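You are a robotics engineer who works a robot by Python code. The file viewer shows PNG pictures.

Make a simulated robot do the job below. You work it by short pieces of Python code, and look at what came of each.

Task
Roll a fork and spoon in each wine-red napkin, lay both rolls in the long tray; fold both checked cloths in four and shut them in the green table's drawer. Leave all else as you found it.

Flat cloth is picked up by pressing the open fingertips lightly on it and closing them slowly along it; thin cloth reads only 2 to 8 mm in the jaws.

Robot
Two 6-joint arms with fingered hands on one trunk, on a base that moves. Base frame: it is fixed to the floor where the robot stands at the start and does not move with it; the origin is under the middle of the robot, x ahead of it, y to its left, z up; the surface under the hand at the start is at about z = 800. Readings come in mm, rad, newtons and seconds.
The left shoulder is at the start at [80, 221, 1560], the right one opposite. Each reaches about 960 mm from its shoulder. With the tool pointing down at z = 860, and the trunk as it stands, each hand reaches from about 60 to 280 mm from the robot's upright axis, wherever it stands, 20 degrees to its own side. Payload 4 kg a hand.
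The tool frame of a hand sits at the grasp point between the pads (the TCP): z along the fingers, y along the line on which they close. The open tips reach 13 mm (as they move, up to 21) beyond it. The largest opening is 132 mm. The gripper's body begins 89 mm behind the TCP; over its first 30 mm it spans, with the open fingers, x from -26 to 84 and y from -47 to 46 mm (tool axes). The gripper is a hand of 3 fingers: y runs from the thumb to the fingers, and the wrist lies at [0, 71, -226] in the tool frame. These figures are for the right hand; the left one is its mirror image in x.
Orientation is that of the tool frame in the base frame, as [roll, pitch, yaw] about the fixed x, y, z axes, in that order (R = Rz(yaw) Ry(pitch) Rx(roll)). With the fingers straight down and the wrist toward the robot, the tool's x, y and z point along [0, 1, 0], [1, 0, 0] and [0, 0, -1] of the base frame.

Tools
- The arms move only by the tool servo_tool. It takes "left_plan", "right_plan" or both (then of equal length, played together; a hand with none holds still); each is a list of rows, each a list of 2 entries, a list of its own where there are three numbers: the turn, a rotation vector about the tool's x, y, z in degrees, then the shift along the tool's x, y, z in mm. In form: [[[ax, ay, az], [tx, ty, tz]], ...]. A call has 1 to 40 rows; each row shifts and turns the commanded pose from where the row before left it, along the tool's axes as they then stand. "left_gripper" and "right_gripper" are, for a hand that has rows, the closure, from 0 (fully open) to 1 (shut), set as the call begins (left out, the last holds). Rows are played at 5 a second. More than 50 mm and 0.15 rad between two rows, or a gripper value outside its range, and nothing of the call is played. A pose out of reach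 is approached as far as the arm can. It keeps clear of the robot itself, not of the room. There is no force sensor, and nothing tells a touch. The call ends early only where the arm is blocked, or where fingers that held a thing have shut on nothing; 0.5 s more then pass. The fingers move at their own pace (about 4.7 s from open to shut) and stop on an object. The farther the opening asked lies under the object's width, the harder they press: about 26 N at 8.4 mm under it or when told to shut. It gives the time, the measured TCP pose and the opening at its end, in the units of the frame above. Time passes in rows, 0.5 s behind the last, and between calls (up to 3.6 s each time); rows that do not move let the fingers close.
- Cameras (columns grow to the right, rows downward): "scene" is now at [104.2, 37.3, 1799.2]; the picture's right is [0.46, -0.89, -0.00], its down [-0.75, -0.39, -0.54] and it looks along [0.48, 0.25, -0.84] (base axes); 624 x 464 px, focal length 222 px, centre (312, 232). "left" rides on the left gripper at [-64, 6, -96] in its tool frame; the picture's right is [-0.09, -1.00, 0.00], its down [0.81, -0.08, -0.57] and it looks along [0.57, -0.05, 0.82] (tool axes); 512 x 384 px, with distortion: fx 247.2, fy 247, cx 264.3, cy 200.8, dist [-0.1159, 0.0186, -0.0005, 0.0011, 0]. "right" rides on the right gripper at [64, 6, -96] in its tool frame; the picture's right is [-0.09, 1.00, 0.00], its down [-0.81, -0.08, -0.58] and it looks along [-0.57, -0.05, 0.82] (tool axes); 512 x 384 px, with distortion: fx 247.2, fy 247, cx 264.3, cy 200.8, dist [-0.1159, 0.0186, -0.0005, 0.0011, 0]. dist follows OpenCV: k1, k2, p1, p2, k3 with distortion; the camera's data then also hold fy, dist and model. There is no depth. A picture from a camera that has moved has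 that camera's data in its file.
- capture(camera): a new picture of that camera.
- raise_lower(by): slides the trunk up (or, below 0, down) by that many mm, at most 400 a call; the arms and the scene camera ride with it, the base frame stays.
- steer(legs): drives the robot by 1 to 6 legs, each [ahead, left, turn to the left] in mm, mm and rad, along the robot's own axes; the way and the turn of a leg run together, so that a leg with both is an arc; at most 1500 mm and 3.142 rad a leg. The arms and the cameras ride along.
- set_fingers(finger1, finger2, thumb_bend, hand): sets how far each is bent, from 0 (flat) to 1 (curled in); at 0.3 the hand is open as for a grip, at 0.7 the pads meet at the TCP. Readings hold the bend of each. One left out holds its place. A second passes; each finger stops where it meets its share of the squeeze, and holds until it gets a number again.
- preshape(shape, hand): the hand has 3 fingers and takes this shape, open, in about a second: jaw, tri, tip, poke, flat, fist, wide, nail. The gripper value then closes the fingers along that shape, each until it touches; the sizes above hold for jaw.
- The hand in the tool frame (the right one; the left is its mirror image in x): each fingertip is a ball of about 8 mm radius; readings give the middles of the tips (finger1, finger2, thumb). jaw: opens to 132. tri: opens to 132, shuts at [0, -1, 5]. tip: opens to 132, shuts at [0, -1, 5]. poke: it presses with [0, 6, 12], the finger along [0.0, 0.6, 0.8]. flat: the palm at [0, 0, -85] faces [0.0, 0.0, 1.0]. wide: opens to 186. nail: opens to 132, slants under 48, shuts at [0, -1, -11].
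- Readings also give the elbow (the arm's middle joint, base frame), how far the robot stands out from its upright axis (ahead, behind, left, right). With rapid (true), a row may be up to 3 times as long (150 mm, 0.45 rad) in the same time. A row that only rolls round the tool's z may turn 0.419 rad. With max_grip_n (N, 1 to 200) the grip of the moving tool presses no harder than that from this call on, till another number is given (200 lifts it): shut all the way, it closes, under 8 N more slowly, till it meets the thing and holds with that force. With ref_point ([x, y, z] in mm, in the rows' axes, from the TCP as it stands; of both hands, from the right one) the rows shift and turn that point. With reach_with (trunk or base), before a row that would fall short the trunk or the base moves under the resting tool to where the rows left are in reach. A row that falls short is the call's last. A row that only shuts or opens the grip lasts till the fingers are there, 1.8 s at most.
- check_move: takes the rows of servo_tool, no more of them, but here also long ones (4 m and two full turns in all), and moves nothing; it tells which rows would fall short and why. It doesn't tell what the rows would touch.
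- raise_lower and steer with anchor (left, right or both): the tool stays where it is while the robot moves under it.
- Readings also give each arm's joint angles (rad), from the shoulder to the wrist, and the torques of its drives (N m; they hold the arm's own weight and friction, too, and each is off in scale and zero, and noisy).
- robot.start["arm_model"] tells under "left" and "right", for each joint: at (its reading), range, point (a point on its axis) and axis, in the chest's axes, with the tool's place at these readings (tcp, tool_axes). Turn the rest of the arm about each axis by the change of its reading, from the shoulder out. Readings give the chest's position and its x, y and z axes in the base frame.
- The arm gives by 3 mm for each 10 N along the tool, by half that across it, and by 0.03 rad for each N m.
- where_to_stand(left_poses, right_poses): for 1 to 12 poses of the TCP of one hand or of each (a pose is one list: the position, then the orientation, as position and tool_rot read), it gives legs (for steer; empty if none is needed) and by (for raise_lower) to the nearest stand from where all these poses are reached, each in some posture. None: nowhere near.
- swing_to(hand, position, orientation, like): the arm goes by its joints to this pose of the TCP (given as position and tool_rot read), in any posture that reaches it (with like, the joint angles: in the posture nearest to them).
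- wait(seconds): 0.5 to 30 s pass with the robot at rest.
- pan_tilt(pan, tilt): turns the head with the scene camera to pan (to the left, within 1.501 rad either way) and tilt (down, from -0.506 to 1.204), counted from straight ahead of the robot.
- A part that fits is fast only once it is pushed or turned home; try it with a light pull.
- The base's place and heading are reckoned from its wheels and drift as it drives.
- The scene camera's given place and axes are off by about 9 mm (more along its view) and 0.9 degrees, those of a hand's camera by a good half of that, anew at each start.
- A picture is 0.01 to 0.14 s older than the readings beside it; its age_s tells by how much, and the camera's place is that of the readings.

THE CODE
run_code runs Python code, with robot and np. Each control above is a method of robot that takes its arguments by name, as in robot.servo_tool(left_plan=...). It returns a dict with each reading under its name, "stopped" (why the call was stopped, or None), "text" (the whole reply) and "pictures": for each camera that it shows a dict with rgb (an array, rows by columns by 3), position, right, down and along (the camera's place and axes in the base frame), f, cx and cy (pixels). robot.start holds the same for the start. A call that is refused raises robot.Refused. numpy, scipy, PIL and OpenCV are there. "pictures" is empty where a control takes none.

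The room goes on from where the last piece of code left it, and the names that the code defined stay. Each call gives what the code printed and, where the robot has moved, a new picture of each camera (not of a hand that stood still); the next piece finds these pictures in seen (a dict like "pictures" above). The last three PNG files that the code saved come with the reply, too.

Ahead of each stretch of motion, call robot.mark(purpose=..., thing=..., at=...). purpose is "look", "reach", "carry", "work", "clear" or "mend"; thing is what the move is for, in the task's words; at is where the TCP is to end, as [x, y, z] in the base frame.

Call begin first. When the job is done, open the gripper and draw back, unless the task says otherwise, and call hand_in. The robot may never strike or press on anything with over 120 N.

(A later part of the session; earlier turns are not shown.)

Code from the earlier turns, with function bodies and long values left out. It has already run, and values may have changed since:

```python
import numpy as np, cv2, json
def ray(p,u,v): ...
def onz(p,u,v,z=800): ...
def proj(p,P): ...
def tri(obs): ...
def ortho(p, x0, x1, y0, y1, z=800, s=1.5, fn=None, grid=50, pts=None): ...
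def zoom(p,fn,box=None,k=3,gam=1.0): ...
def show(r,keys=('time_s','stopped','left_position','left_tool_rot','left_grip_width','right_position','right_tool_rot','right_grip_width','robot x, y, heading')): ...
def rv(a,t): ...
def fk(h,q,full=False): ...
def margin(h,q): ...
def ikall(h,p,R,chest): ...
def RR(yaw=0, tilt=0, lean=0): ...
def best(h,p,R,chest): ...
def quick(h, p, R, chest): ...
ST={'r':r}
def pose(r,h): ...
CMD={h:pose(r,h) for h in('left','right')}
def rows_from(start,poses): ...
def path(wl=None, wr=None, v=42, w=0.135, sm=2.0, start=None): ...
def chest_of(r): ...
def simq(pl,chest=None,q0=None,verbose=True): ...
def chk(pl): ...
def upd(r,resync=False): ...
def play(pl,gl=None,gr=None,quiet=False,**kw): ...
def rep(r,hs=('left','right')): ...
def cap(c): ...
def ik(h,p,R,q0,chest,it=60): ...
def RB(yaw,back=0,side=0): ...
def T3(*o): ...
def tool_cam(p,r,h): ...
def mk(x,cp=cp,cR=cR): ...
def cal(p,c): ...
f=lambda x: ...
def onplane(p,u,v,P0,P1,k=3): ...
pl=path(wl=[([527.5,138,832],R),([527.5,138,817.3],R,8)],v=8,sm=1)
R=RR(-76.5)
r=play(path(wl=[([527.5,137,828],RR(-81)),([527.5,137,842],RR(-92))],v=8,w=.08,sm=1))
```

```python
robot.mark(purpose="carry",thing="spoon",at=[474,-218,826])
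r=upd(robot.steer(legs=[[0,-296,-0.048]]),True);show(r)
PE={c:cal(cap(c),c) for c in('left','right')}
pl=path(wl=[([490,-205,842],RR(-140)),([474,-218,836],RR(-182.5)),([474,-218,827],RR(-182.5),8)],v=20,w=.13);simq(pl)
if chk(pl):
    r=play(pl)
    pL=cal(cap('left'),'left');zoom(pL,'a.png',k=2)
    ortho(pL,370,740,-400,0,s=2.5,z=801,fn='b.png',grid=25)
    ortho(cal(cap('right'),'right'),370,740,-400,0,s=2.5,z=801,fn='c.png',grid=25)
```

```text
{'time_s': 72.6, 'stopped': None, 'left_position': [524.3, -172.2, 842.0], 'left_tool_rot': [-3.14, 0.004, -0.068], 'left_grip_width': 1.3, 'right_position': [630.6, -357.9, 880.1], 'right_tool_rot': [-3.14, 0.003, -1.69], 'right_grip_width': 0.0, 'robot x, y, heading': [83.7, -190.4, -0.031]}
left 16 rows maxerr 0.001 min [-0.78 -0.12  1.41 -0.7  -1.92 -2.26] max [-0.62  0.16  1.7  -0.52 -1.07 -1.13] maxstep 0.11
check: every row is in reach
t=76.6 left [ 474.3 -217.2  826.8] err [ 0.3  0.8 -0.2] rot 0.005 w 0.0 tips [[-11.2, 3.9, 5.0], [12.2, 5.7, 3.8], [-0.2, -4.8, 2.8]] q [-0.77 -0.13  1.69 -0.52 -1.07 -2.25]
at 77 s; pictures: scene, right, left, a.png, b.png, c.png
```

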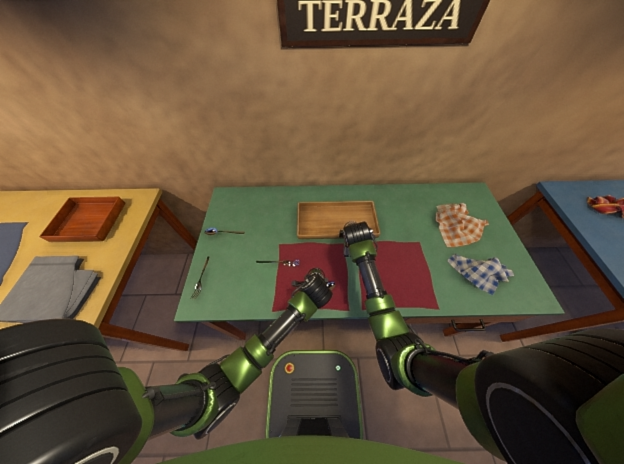

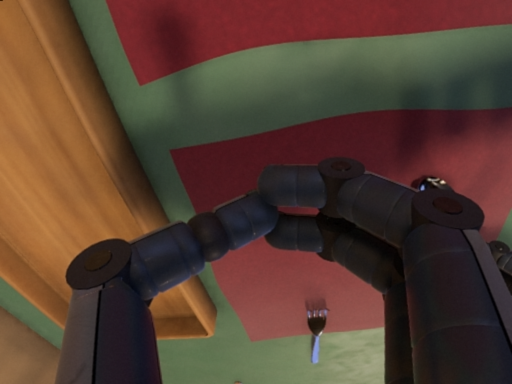

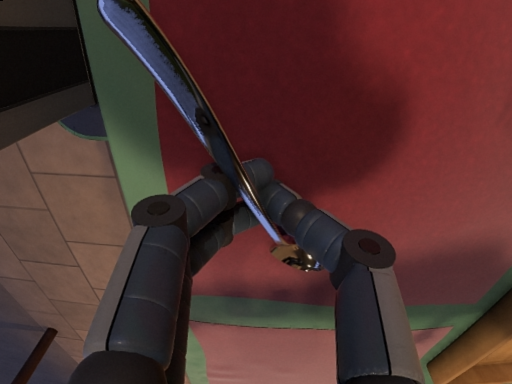

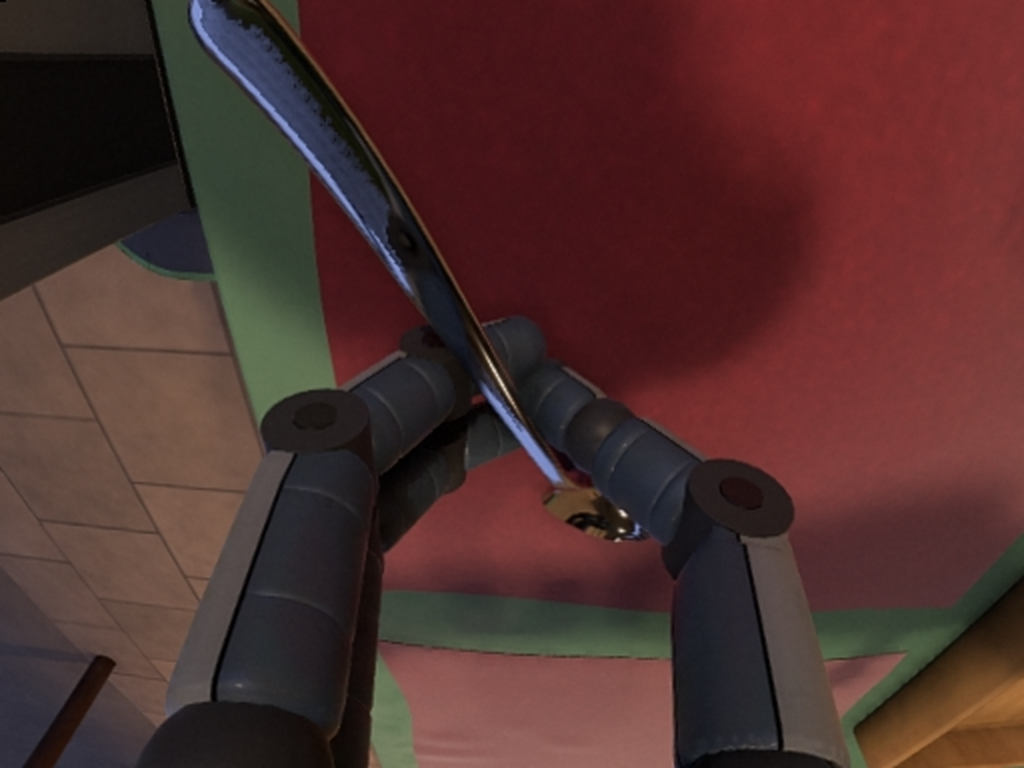

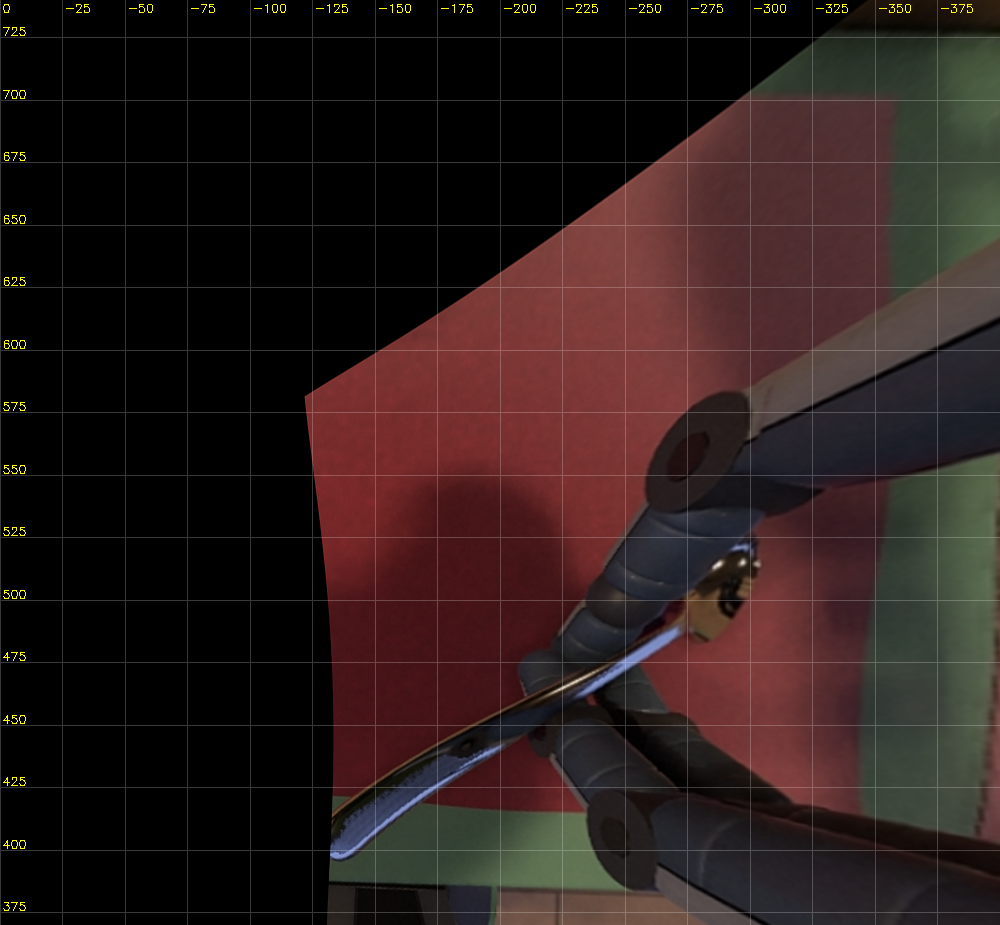

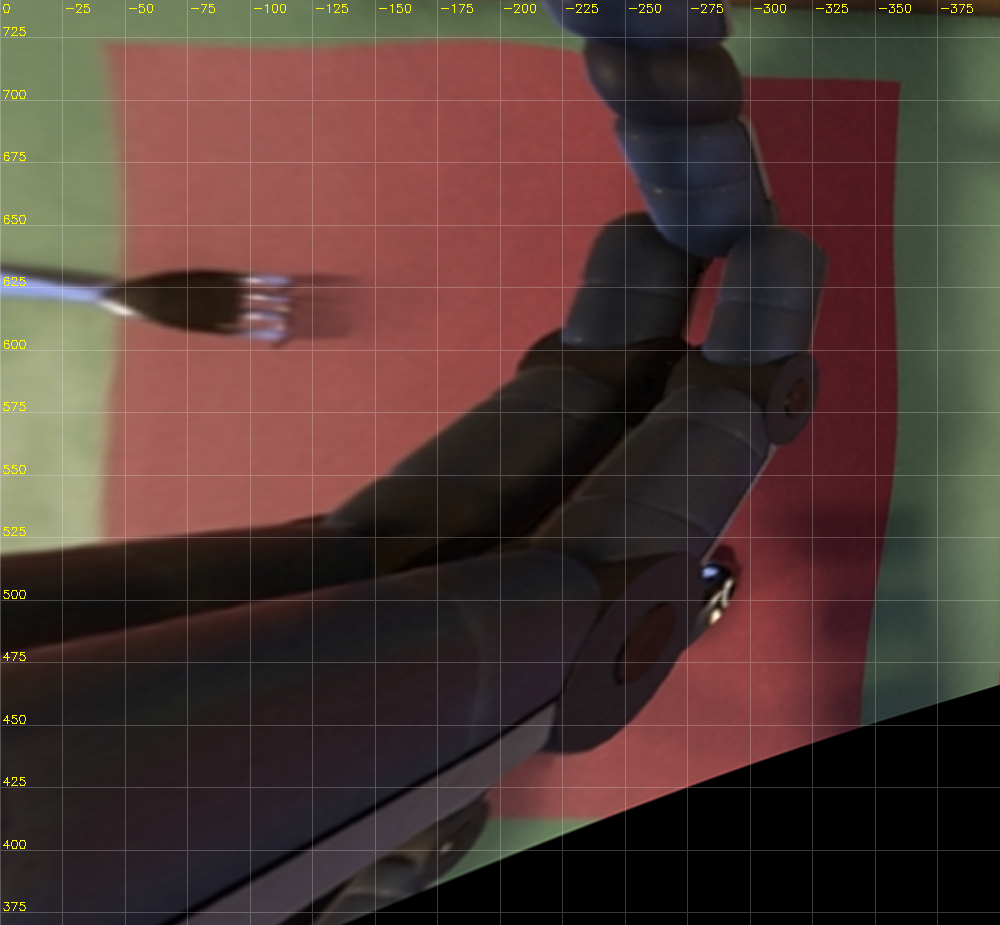

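```python
R=RR(-182.5)
robot.mark(purpose="carry",thing="spoon",at=[503,-213,815])
r=play(path(wl=[([503,-213,815.5],R)],v=6,sm=1))
pL=cal(cap('left'),'left');zoom(pL,'a.png',k=2)
ortho(pL,400,600,-340,-90,s=4,z=815,fn='b.png',grid=25)
```

```text
t=79.2 left [ 502.3 -211.9  815.4] err [-0.7  1.1 -0.1] rot 0.005 w 0.0 tips [[-12.3, 2.8, 4.3], [11.7, 3.6, 3.2], [0.2, -4.2, 2.5]] q [-0.7  -0.08  1.61 -0.5  -1.01 -2.3 ]
at 79 s; pictures: scene, left, a.png, b.png
```

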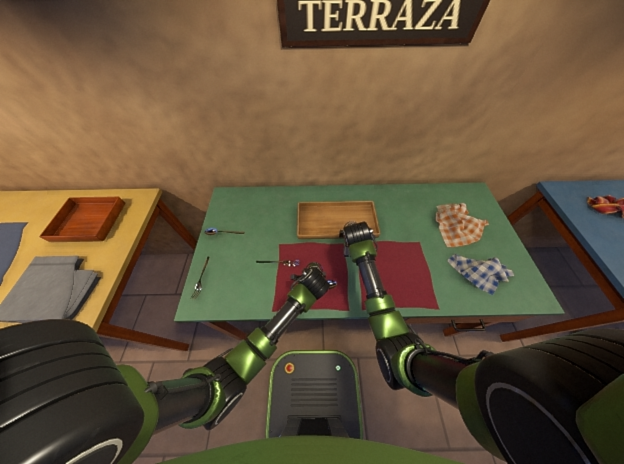

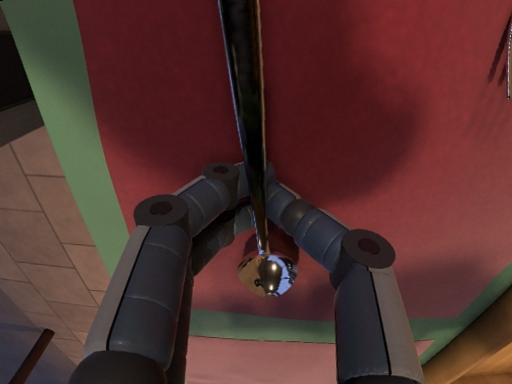

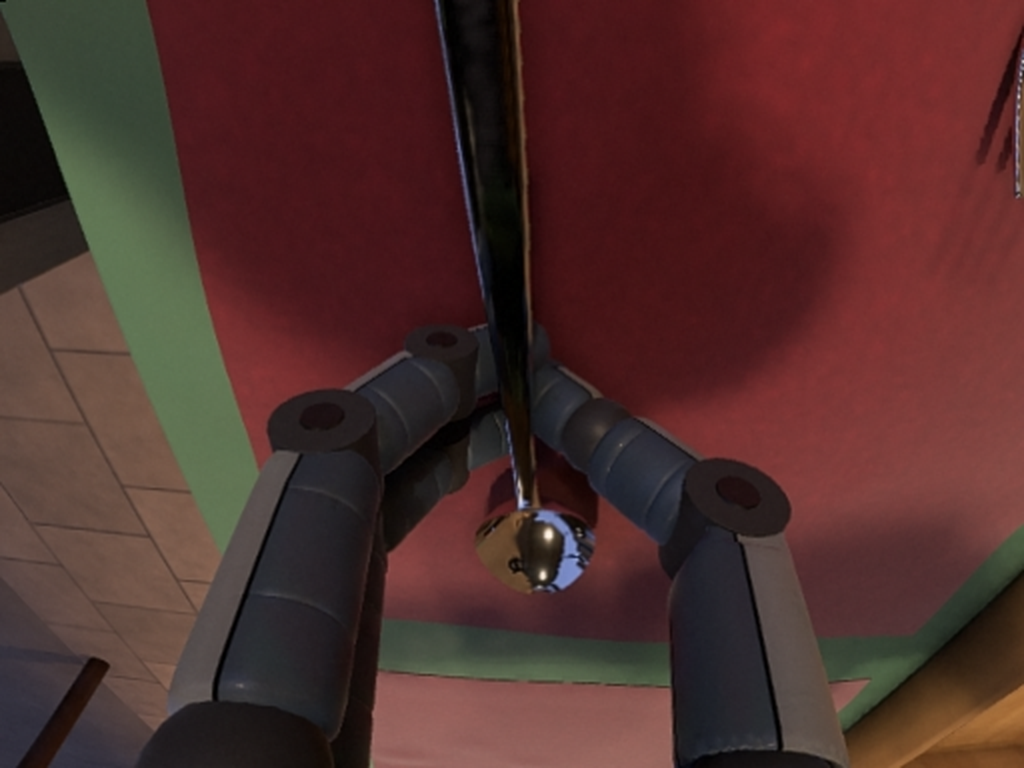

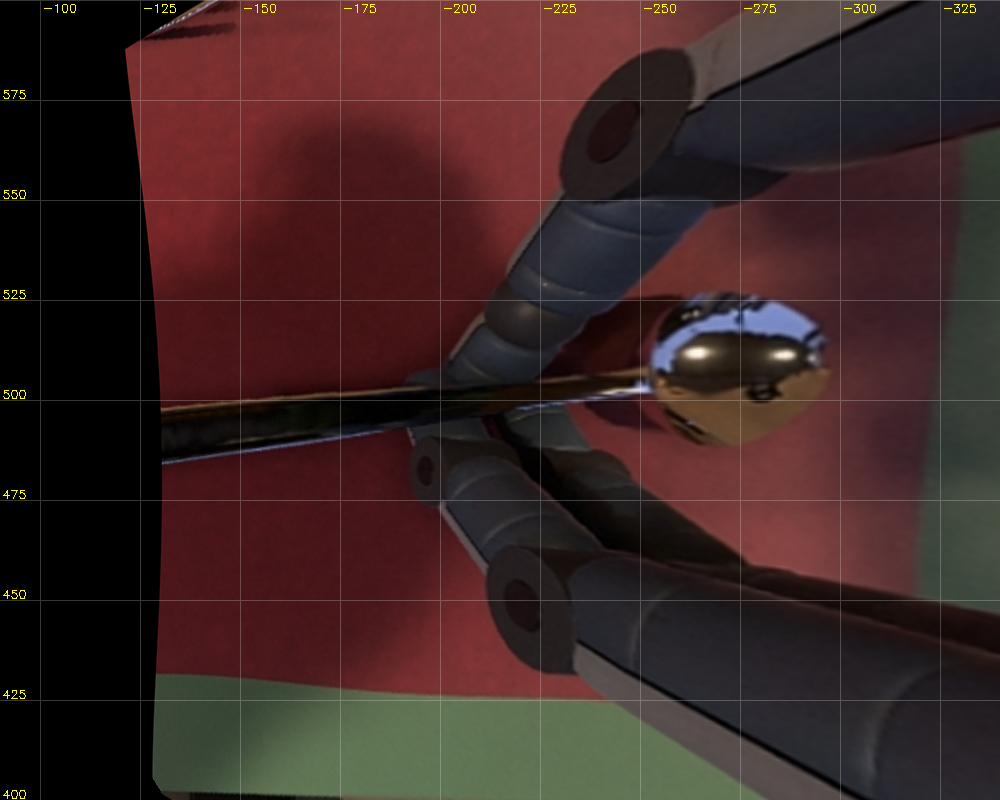

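```python
r=play(path(wl=[([510,-212,814.5],R)],v=5,sm=1))
robot.mark(purpose="clear",thing="spoon",at=[510,-212,860])
r=play({'left':[(np.array([510,-212,814.5]),R)]*3},gl=0.82)
p0=cal(cap('left'),'left')
robot.mark(purpose="reach",thing="fork",at=[620,-30,850])
pl=path(wl=[([510,-212,860],R),([570,-110,868],RR(-180)),([622,-32,850],RR(-178))],v=30);simq(pl)
print(ik('left',[622,-32,813],RR(-182),ST['r']['left_joint angles'],chest_of(ST['r'])))
if chk(pl):
    r=play(pl)
    pL=cal(cap('left'),'left');zoom(pL,'a.png',k=2)
    ortho(pL,400,740,-360,60,s=3,z=806,fn='b.png',grid=25)
```

```text
t=82.2 left [ 509.4 -210.9  814.4] err [-0.6  1.1 -0.1] rot 0.007 w 0.0 tips [[-12.3, 2.8, 4.3], [11.7, 3.6, 3.2], [0.2, -4.2, 2.5]] q [-0.68 -0.07  1.59 -0.49 -1.   -2.31]
t=83.6 left [ 510.3 -211.   814.8] err [0.3 1.  0.3] rot 0.005 w 24.2 tips [[-12.1, 19.4, 4.0], [12.1, 19.7, 4.7], [-0.1, -20.9, 3.6]] q [-0.68 -0.06  1.59 -0.49 -1.   -2.31]
left 11 rows maxerr 0.001 min [-0.68 -0.08  1.6  -0.48 -1.1  -2.91] max [-0.12  0.02  1.75 -0.15 -0.94 -2.33] maxstep 0.08
(array([-0.11,  0.03,  0.  ,  1.48, -0.09, -0.82, -3.  ]), np.float64(0.0004217675099482213))
check: every row is in reach
t=86.4 left [622.  -30.5 850. ] err [0.  1.5 0. ] rot 0.004 w 24.2 tips [[-11.9, 19.4, 4.8], [12.1, 19.7, 4.7], [-0.1, -20.9, 3.6]] q [-0.12  0.    1.62 -0.15 -0.94 -2.91]
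at 86 s; pictures: scene, left, a.png, b.png
```

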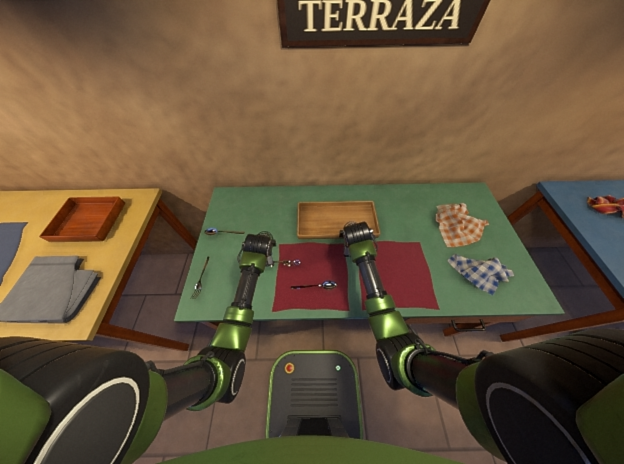

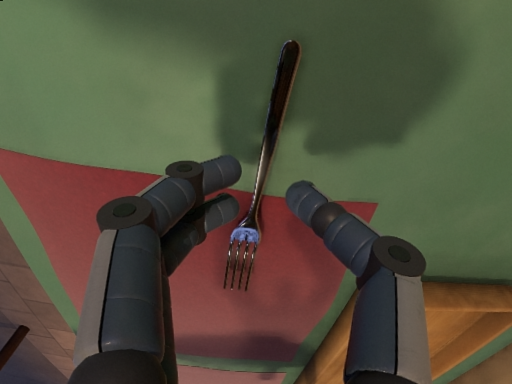

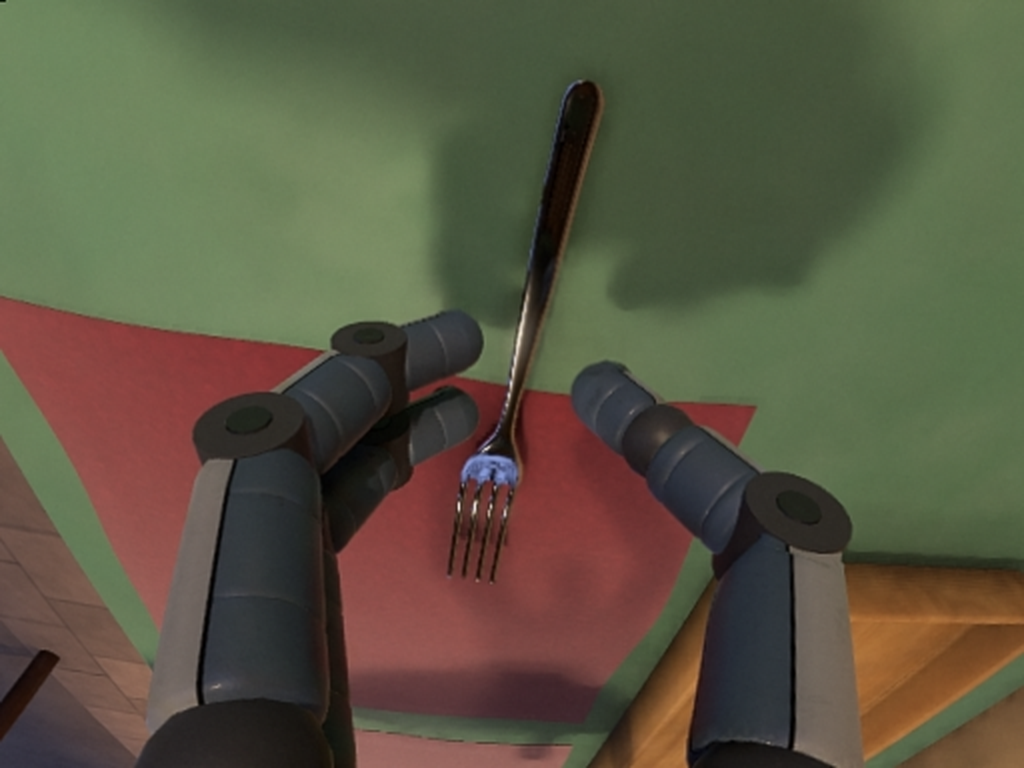

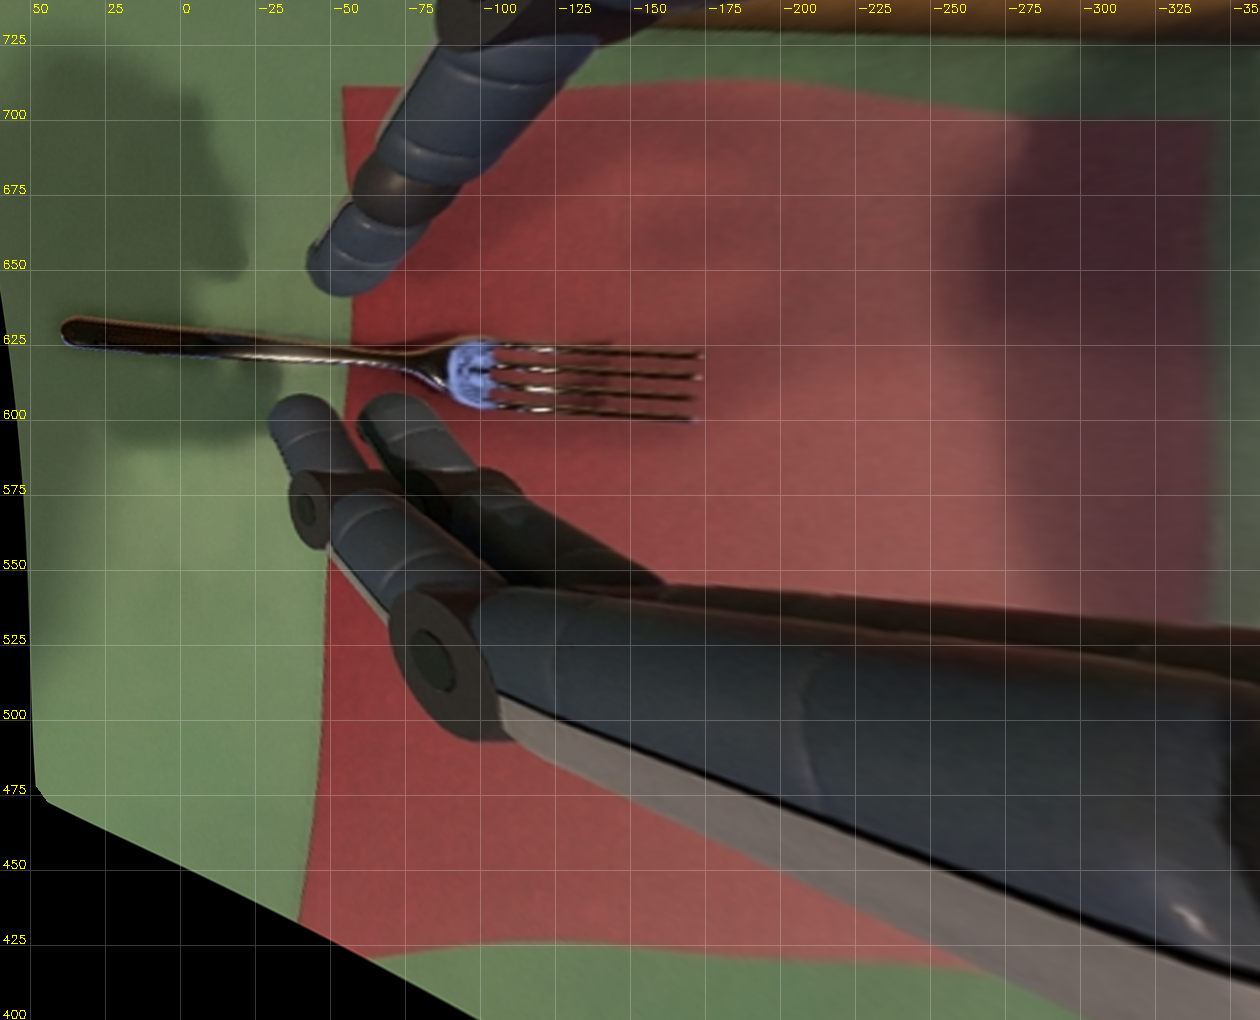

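```python
ortho(p0,400,600,-340,-90,s=4,z=812,fn='a.png',grid=25)
sc=cap('scene');ortho(sc,370,760,-400,60,s=2.6,z=803,fn='b.png',grid=25)
zoom(p0,'c.png',k=2)
```

```text
at 88 s; pictures: a.png, b.png, c.png
```

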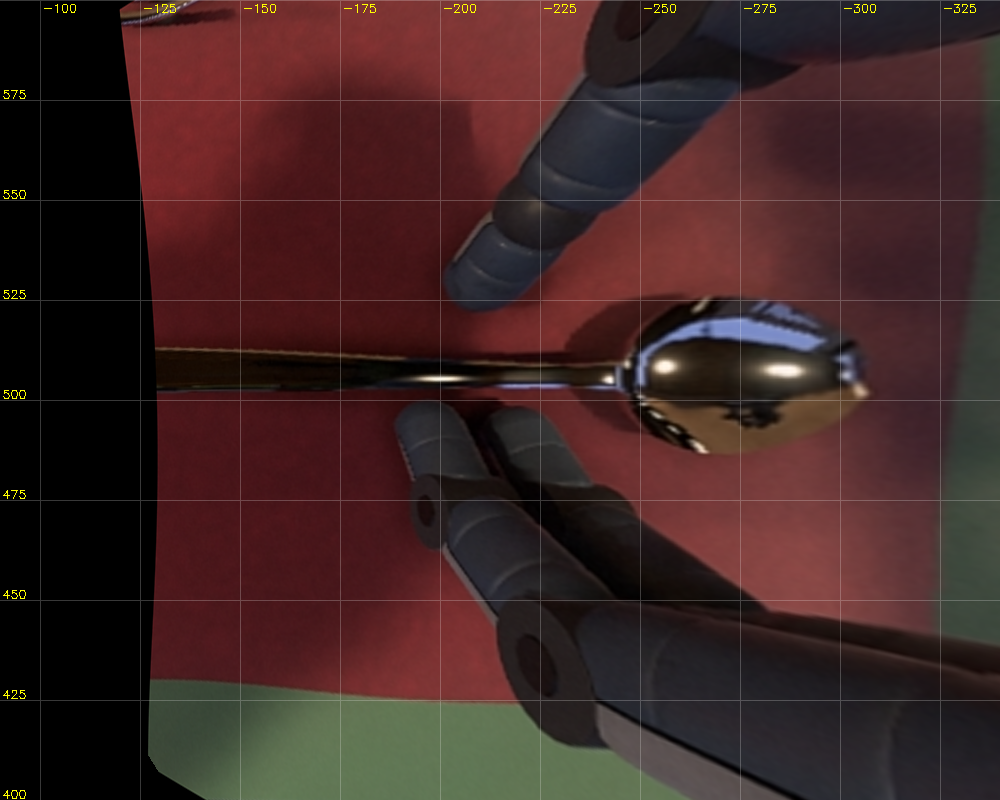

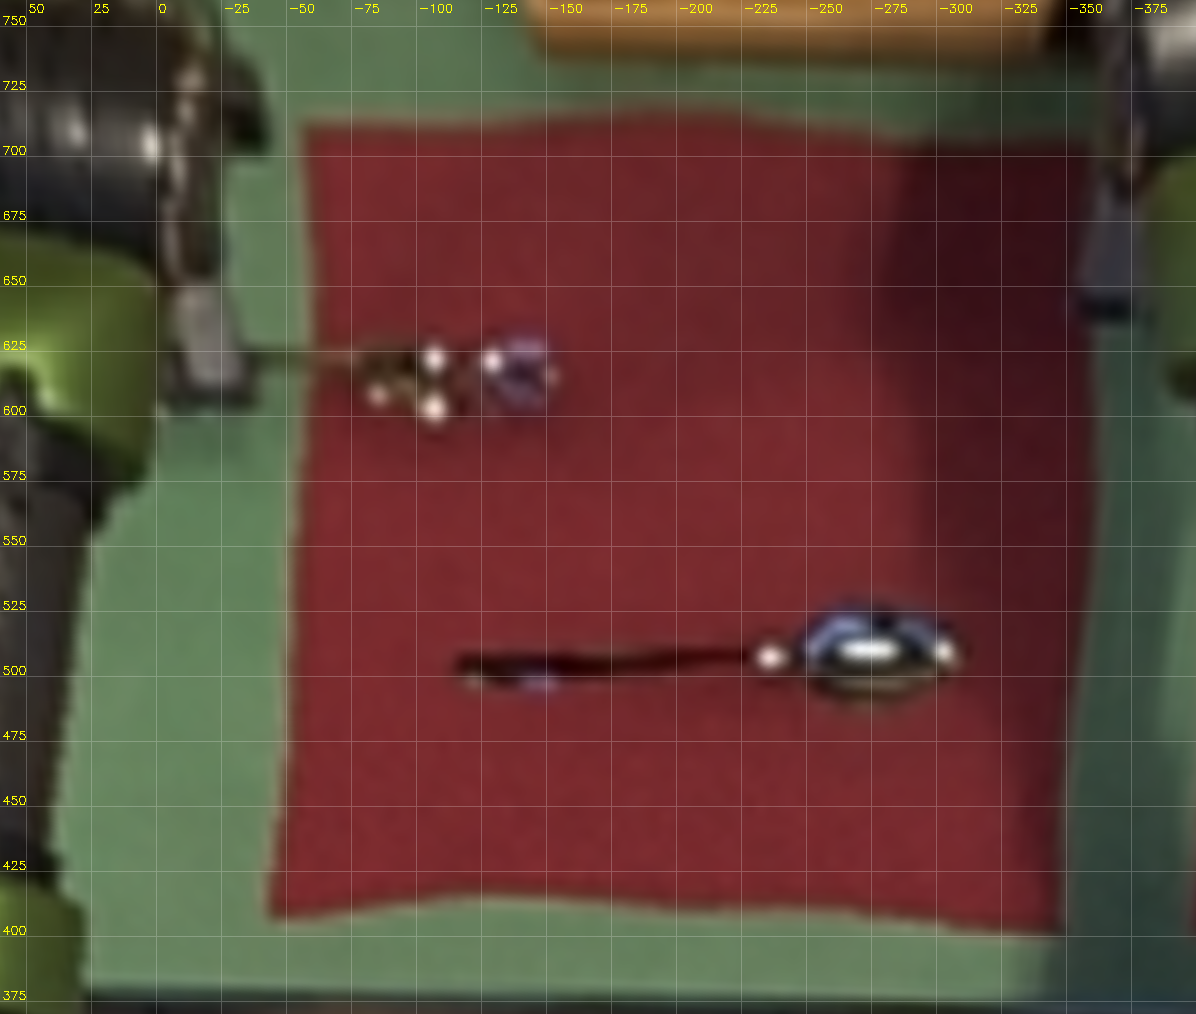

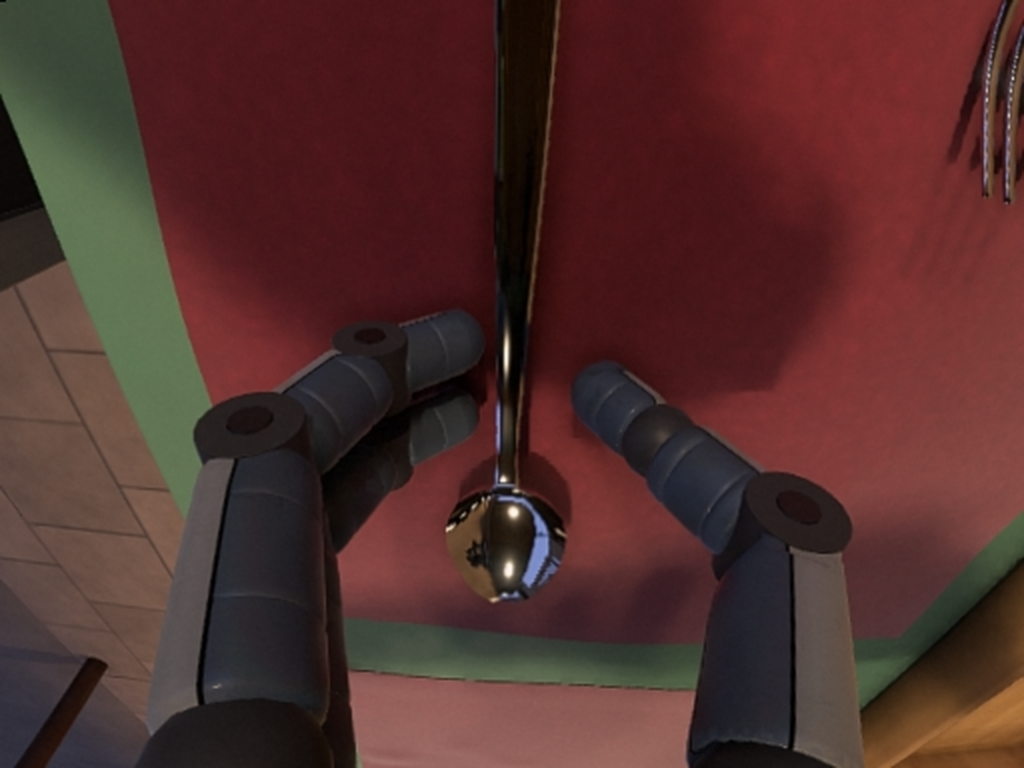

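```python
R=RR(-181)
robot.mark(purpose="reach",thing="fork",at=[622,-44,813])
pl=path(wl=[([622,-44,830],R),([622,-44,812.6],R,10)],v=16,sm=1);simq(pl)
r=play(pl)
r=play({'left':[(np.array([622,-44,812.6]),R)]*5},gl=1.0,max_grip_n=8)
zoom(cap('left'),'a.png',k=2)
if r['left_grip_width']>1.5:
    robot.mark(purpose="carry",thing="fork",at=[491,-161,821])
    r=play(path(wl=[([622,-44,834],R)],v=9,sm=1))
    zoom(cap('left'),'b.png',k=2)
    if r['left_grip_width']>1.5:
        r=play(path(wl=[([560,-105,842],R),([491,-161,834],R),([491,-161,821.5],R,10)],v=28))
        zoom(cap('left'),'c.png',k=2)
```

```text
left 5 rows maxerr 0.001 min [-0.14  0.02  1.48 -0.15 -0.92 -2.93] max [-0.13  0.03  1.59 -0.13 -0.82 -2.91] maxstep 0.04
t=90.1 left [621.9 -42.9 814.1] err [-0.1  1.1  1.5] rot 0.006 w 24.9 tips [[-11.9, 19.4, 4.8], [12.1, 19.7, 4.7], [-0.1, -20.9, 3.6]] q [-0.14  0.02  1.5  -0.13 -0.83 -2.93]
t=92.5 left [622.5 -43.1 814.1] err [0.5 0.9 1.5] rot 0.006 w 4.8 tips [[-12.0, 9.0, 4.5], [11.6, 10.1, 4.6], [-0.5, -10.8, 3.4]] q [-0.14  0.02  1.5  -0.13 -0.83 -2.93]
STOPPED stopped in row 4 (left hand): the held thing left the tool; the commanded pose is now the measured one
t=94.1 left [621.2 -42.9 833.7] err [0. 0. 0.] rot 0.000 w 0.0 tips [[-12.1, 2.8, 5.1], [12.0, 2.6, 5.1], [0.5, -4.7, 3.2]] q [-0.14  0.01  1.57 -0.12 -0.89 -2.94]
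at 94 s; pictures: scene, left, a.png, b.png
```

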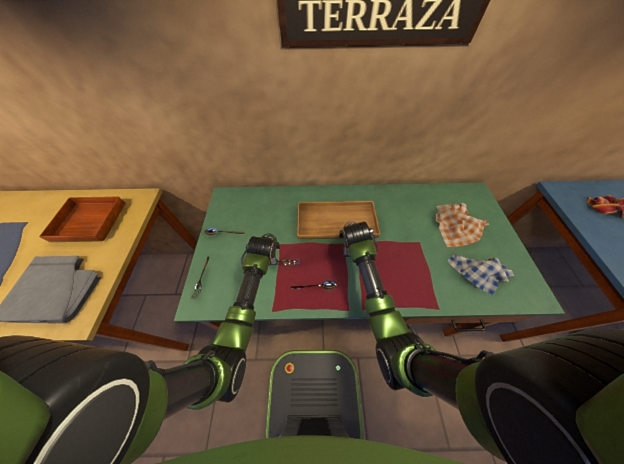

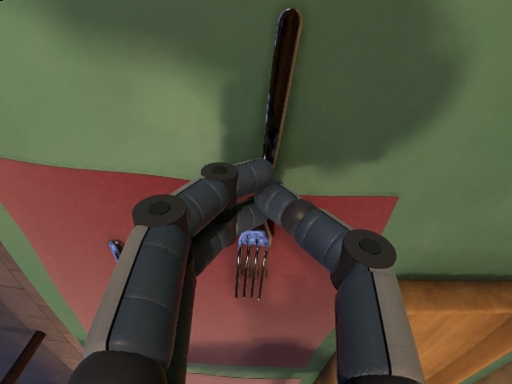

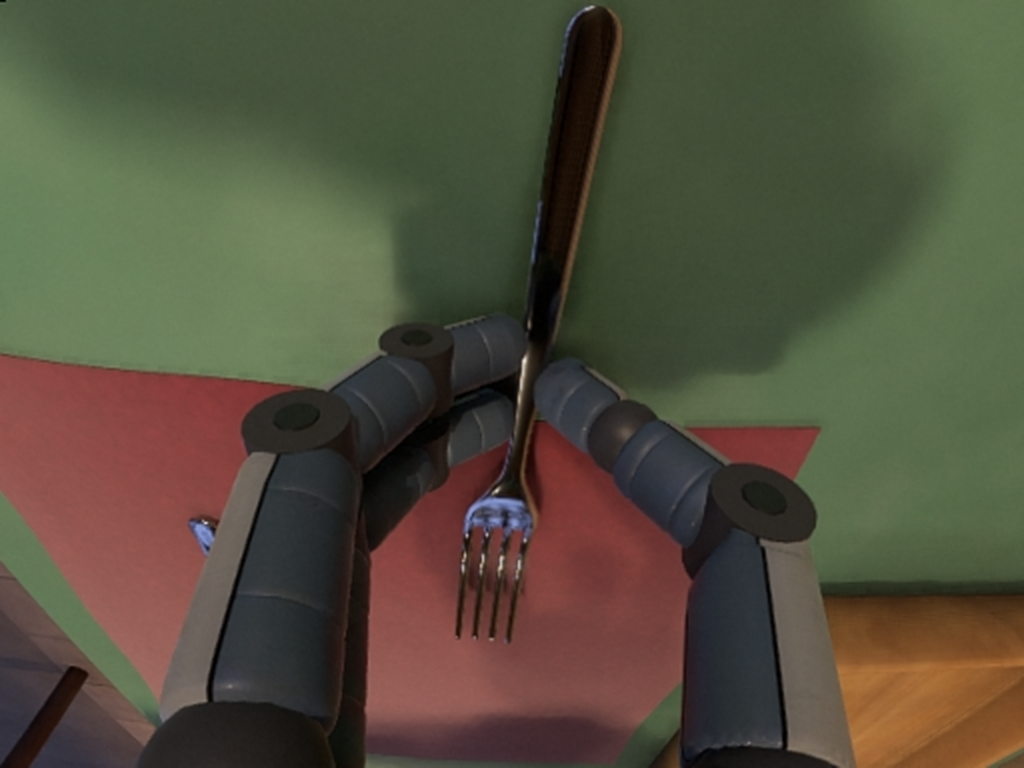

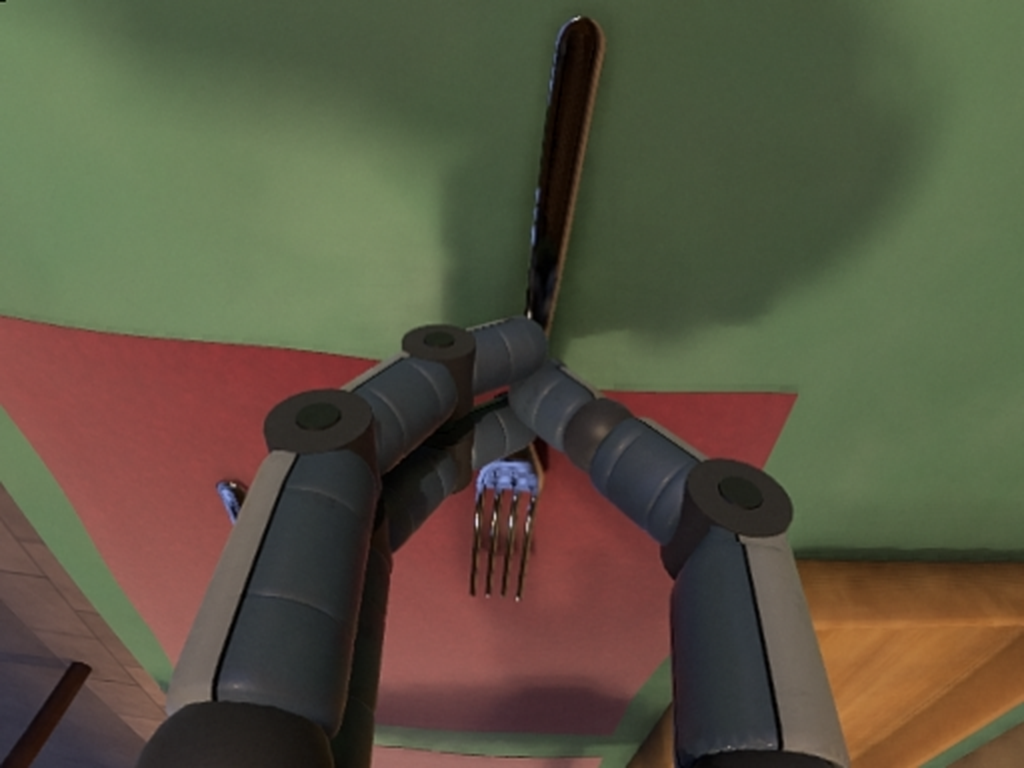

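```python
pL=cal(cap('left'),'left')
pts=[onz(pL,(u-.5)/2,(v-.5)/2,z).round(1) for u,v,z in[(581,17,802),(541,300,807.5),(505,490,803),(495,597,819),(560,391,801)]];print(pts)
def play(pl,gl=None,gr=None,quiet=False,**kw):
    n=len(next(iter(pl.values())));r=None
    for i in range(0,n,40):
        a={h+'_plan':rows_from(CMD[h],o[i:i+40]) for h,o in pl.items()}
        if i==0:
            if gl is not None:a['left_gripper']=float(gl)
            if gr is not None:a['right_gripper']=float(gr)
        r=upd(robot.servo_tool(**a,**kw))
        for h,o in pl.items(): CMD[h]=o[min(i+40,n)-1]
        extra=[l for l in r['text'].split('\n') if not any(l.startswith(k) for k in('time_s','left_','right_','trunk','robot x','stands','chest','head'))]
        if extra and any(x.strip() for x in extra): print('TEXT',extra)
        if r['stopped'] or 'measured one' in r['text']:
            print('STOPPED',r['stopped'])
            for h in pl: CMD[h]=pose(r,h)
            break
    if not quiet: rep(r,pl.keys())
    return r
robot.mark(purpose="mend",thing="fork",at=[623,-45,830])
pl=path(wl=[([600,10,875],RR(-170)),([520,110,890],RR(-150)),([480,140,890],RR(-145))],
        wr=[([630,-310,880],RR(175)),([625,-150,870],RR(176)),([623,-45,832],RR(176.5))],v=32);simq(pl)
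if chk(pl):
    r=play(pl,gl=0.72,gr=0.83)
    pR=cal(cap('right'),'right');zoom(pR,'a.png',k=2)
    ortho(pR,560,690,-130,70,s=5,z=807,fn='b.png',grid=10)
```

```text
[array([628.2,  39.4, 802. ]), array([624.6, -27.8, 807.5]), array([ 617.5, -107.4,  803. ]), array([ 615.8, -154.3,  819. ]), array([633.7, -62.2, 801. ])]
left 13 rows maxerr 0.000 min [-0.13 -0.31  1.58 -0.25 -1.08 -2.93] max [ 0.32  0.01  2.03 -0.13 -0.9  -2.75] maxstep 0.08
right 13 rows maxerr 0.001 min [-0.79  0.08  0.84 -0.62 -1.07 -2.8 ] max [-0.21  0.52  1.62 -0.22 -0.94 -2.06] maxstep 0.14
check: every row is in reach
TEXT ["left joints allow a turn about the tool's z of: [0.175, -1.571]", "right joints allow a turn about the tool's z of: [0.698, -0.524]"]
t=100.1 left [480.2 140.7 889.9] err [ 0.2  0.7 -0.1] rot 0.005 w 37.2 tips [[-11.9, 26.2, 5.0], [12.2, 25.6, 4.8], [0.5, -27.9, 5.0]] q [ 0.32 -0.33  2.05 -0.23 -1.06 -2.77]
t=100.1 right [623.6 -43.8 831.8] err [ 0.6  1.2 -0.2] rot 0.005 w 22.0 tips [[12.0, 19.1, -10.5], [-12.2, 19.4, -11.8], [0.5, -20.0, -12.0]] q [-0.79  0.51  0.86 -0.62 -0.95 -2.06]
at 100 s; pictures: scene, right, left, a.png, b.png
```

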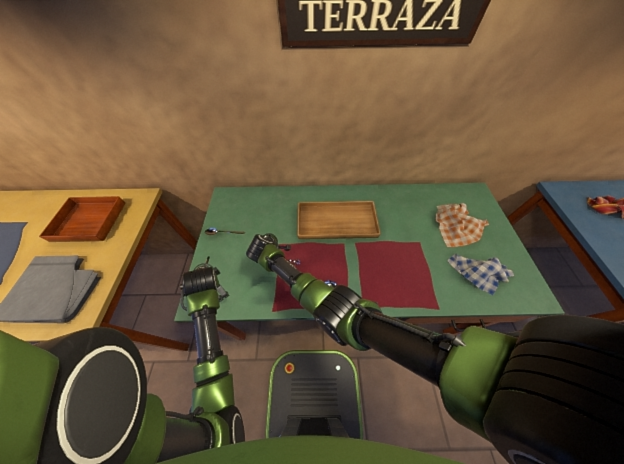

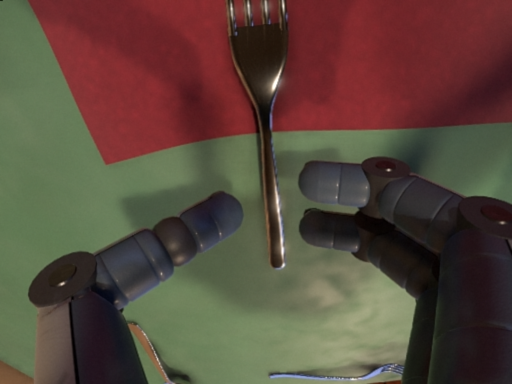

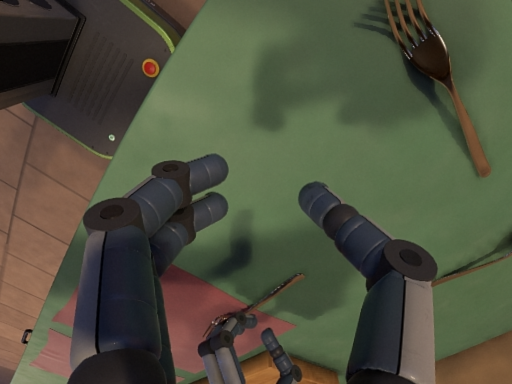

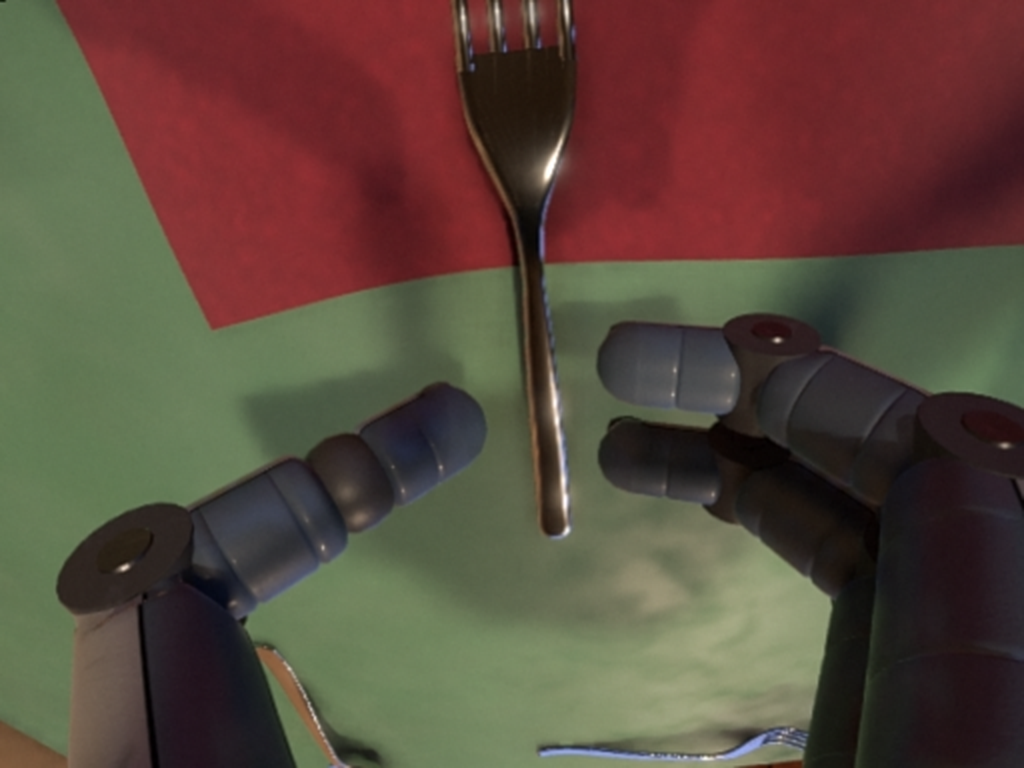

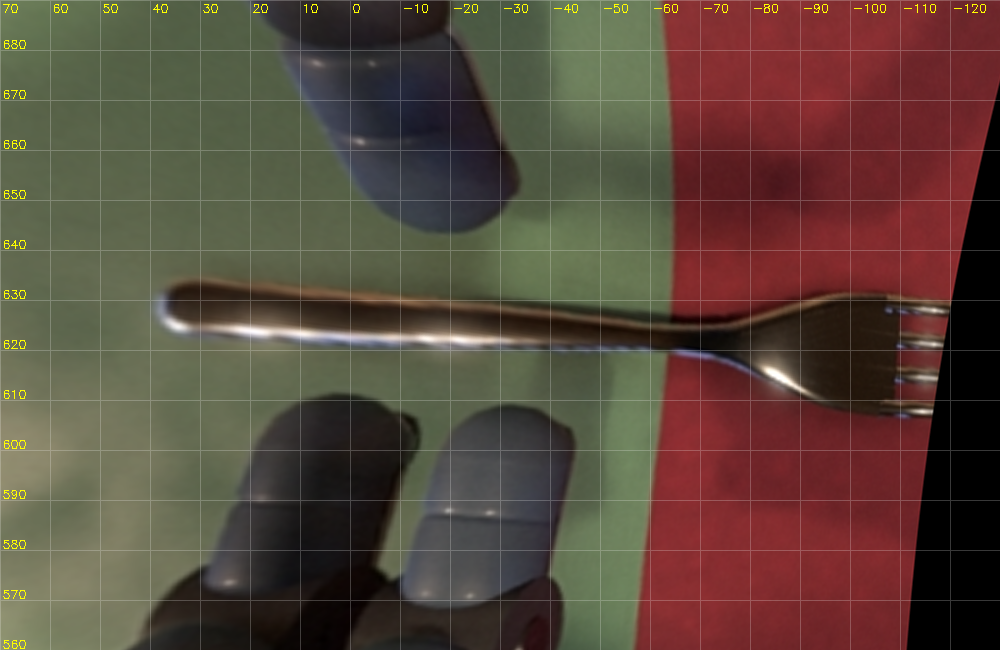

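```python
R=RR(176.5)
robot.mark(purpose="reach",thing="fork",at=[623.5,-45,797])
r=play(path(wr=[([623.3,-45,806],R),([623.3,-45,795.5],R,8)],v=16,sm=1))
r=play({'right':[(np.array([623.3,-45,795.5]),R)]*5},gr=1.0,max_grip_n=8)
zoom(cap('right'),'a.png',k=2)
if r['right_grip_width']>1.5:
    robot.mark(purpose="carry",thing="fork",at=[491,-161,806])
    r=play(path(wr=[([623.3,-45,818],R)],v=8,sm=1))
    zoom(cap('right'),'b.png',k=2)
    if r['right_grip_width']>1.5:
        R2=RR(179.5)
        r=play(path(wr=[([560,-105,828],RR(178)),([489,-160,822],R2),([489,-160,807],R2,10)],v=28))
        zoom(cap('right'),'c.png',k=2)
```

```text
TEXT ["right joints allow a turn about the tool's z of: [0.175, -0.524]"]
t=101.5 right [624.6 -43.6 797.3] err [1.3 1.4 1.8] rot 0.007 w 22.4 tips [[12.0, 19.1, -10.5], [-12.2, 19.4, -11.8], [0.0, -19.1, -13.2]] q [-0.79  0.58  0.63 -0.7  -0.82 -1.93]
TEXT ["right joints allow a turn about the tool's z of: [0.175, -0.524]"]
t=103.7 right [624.7 -43.2 796.7] err [1.4 1.8 1.2] rot 0.006 w 5.9 tips [[11.9, 8.5, -10.9], [-13.1, 9.3, -11.3], [-0.2, -11.9, -13.3]] q [-0.79  0.58  0.63 -0.7  -0.82 -1.93]
TEXT ["right joints allow a turn about the tool's z of: [0.524, -0.524]"]
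t=105.0 right [623.3 -44.1 818.2] err [0.  0.9 0.2] rot 0.005 w 5.7 tips [[11.9, 8.5, -10.9], [-13.1, 9.3, -11.3], [-0.2, -11.9, -13.3]] q [-0.79  0.53  0.79 -0.64 -0.91 -2.02]
TEXT ["right joints allow a turn about the tool's z of: [1.745, -0.524]"]
t=107.4 right [ 489.5 -159.7  807.8] err [0.5 0.3 0.8] rot 0.004 w 5.9 tips [[11.9, 8.5, -10.9], [-13.1, 9.3, -11.3], [-0.2, -11.9, -13.3]] q [-0.81 -0.03  1.53 -0.55 -1.04 -2.19]
at 107 s; pictures: scene, right, a.png, b.png, c.png
```

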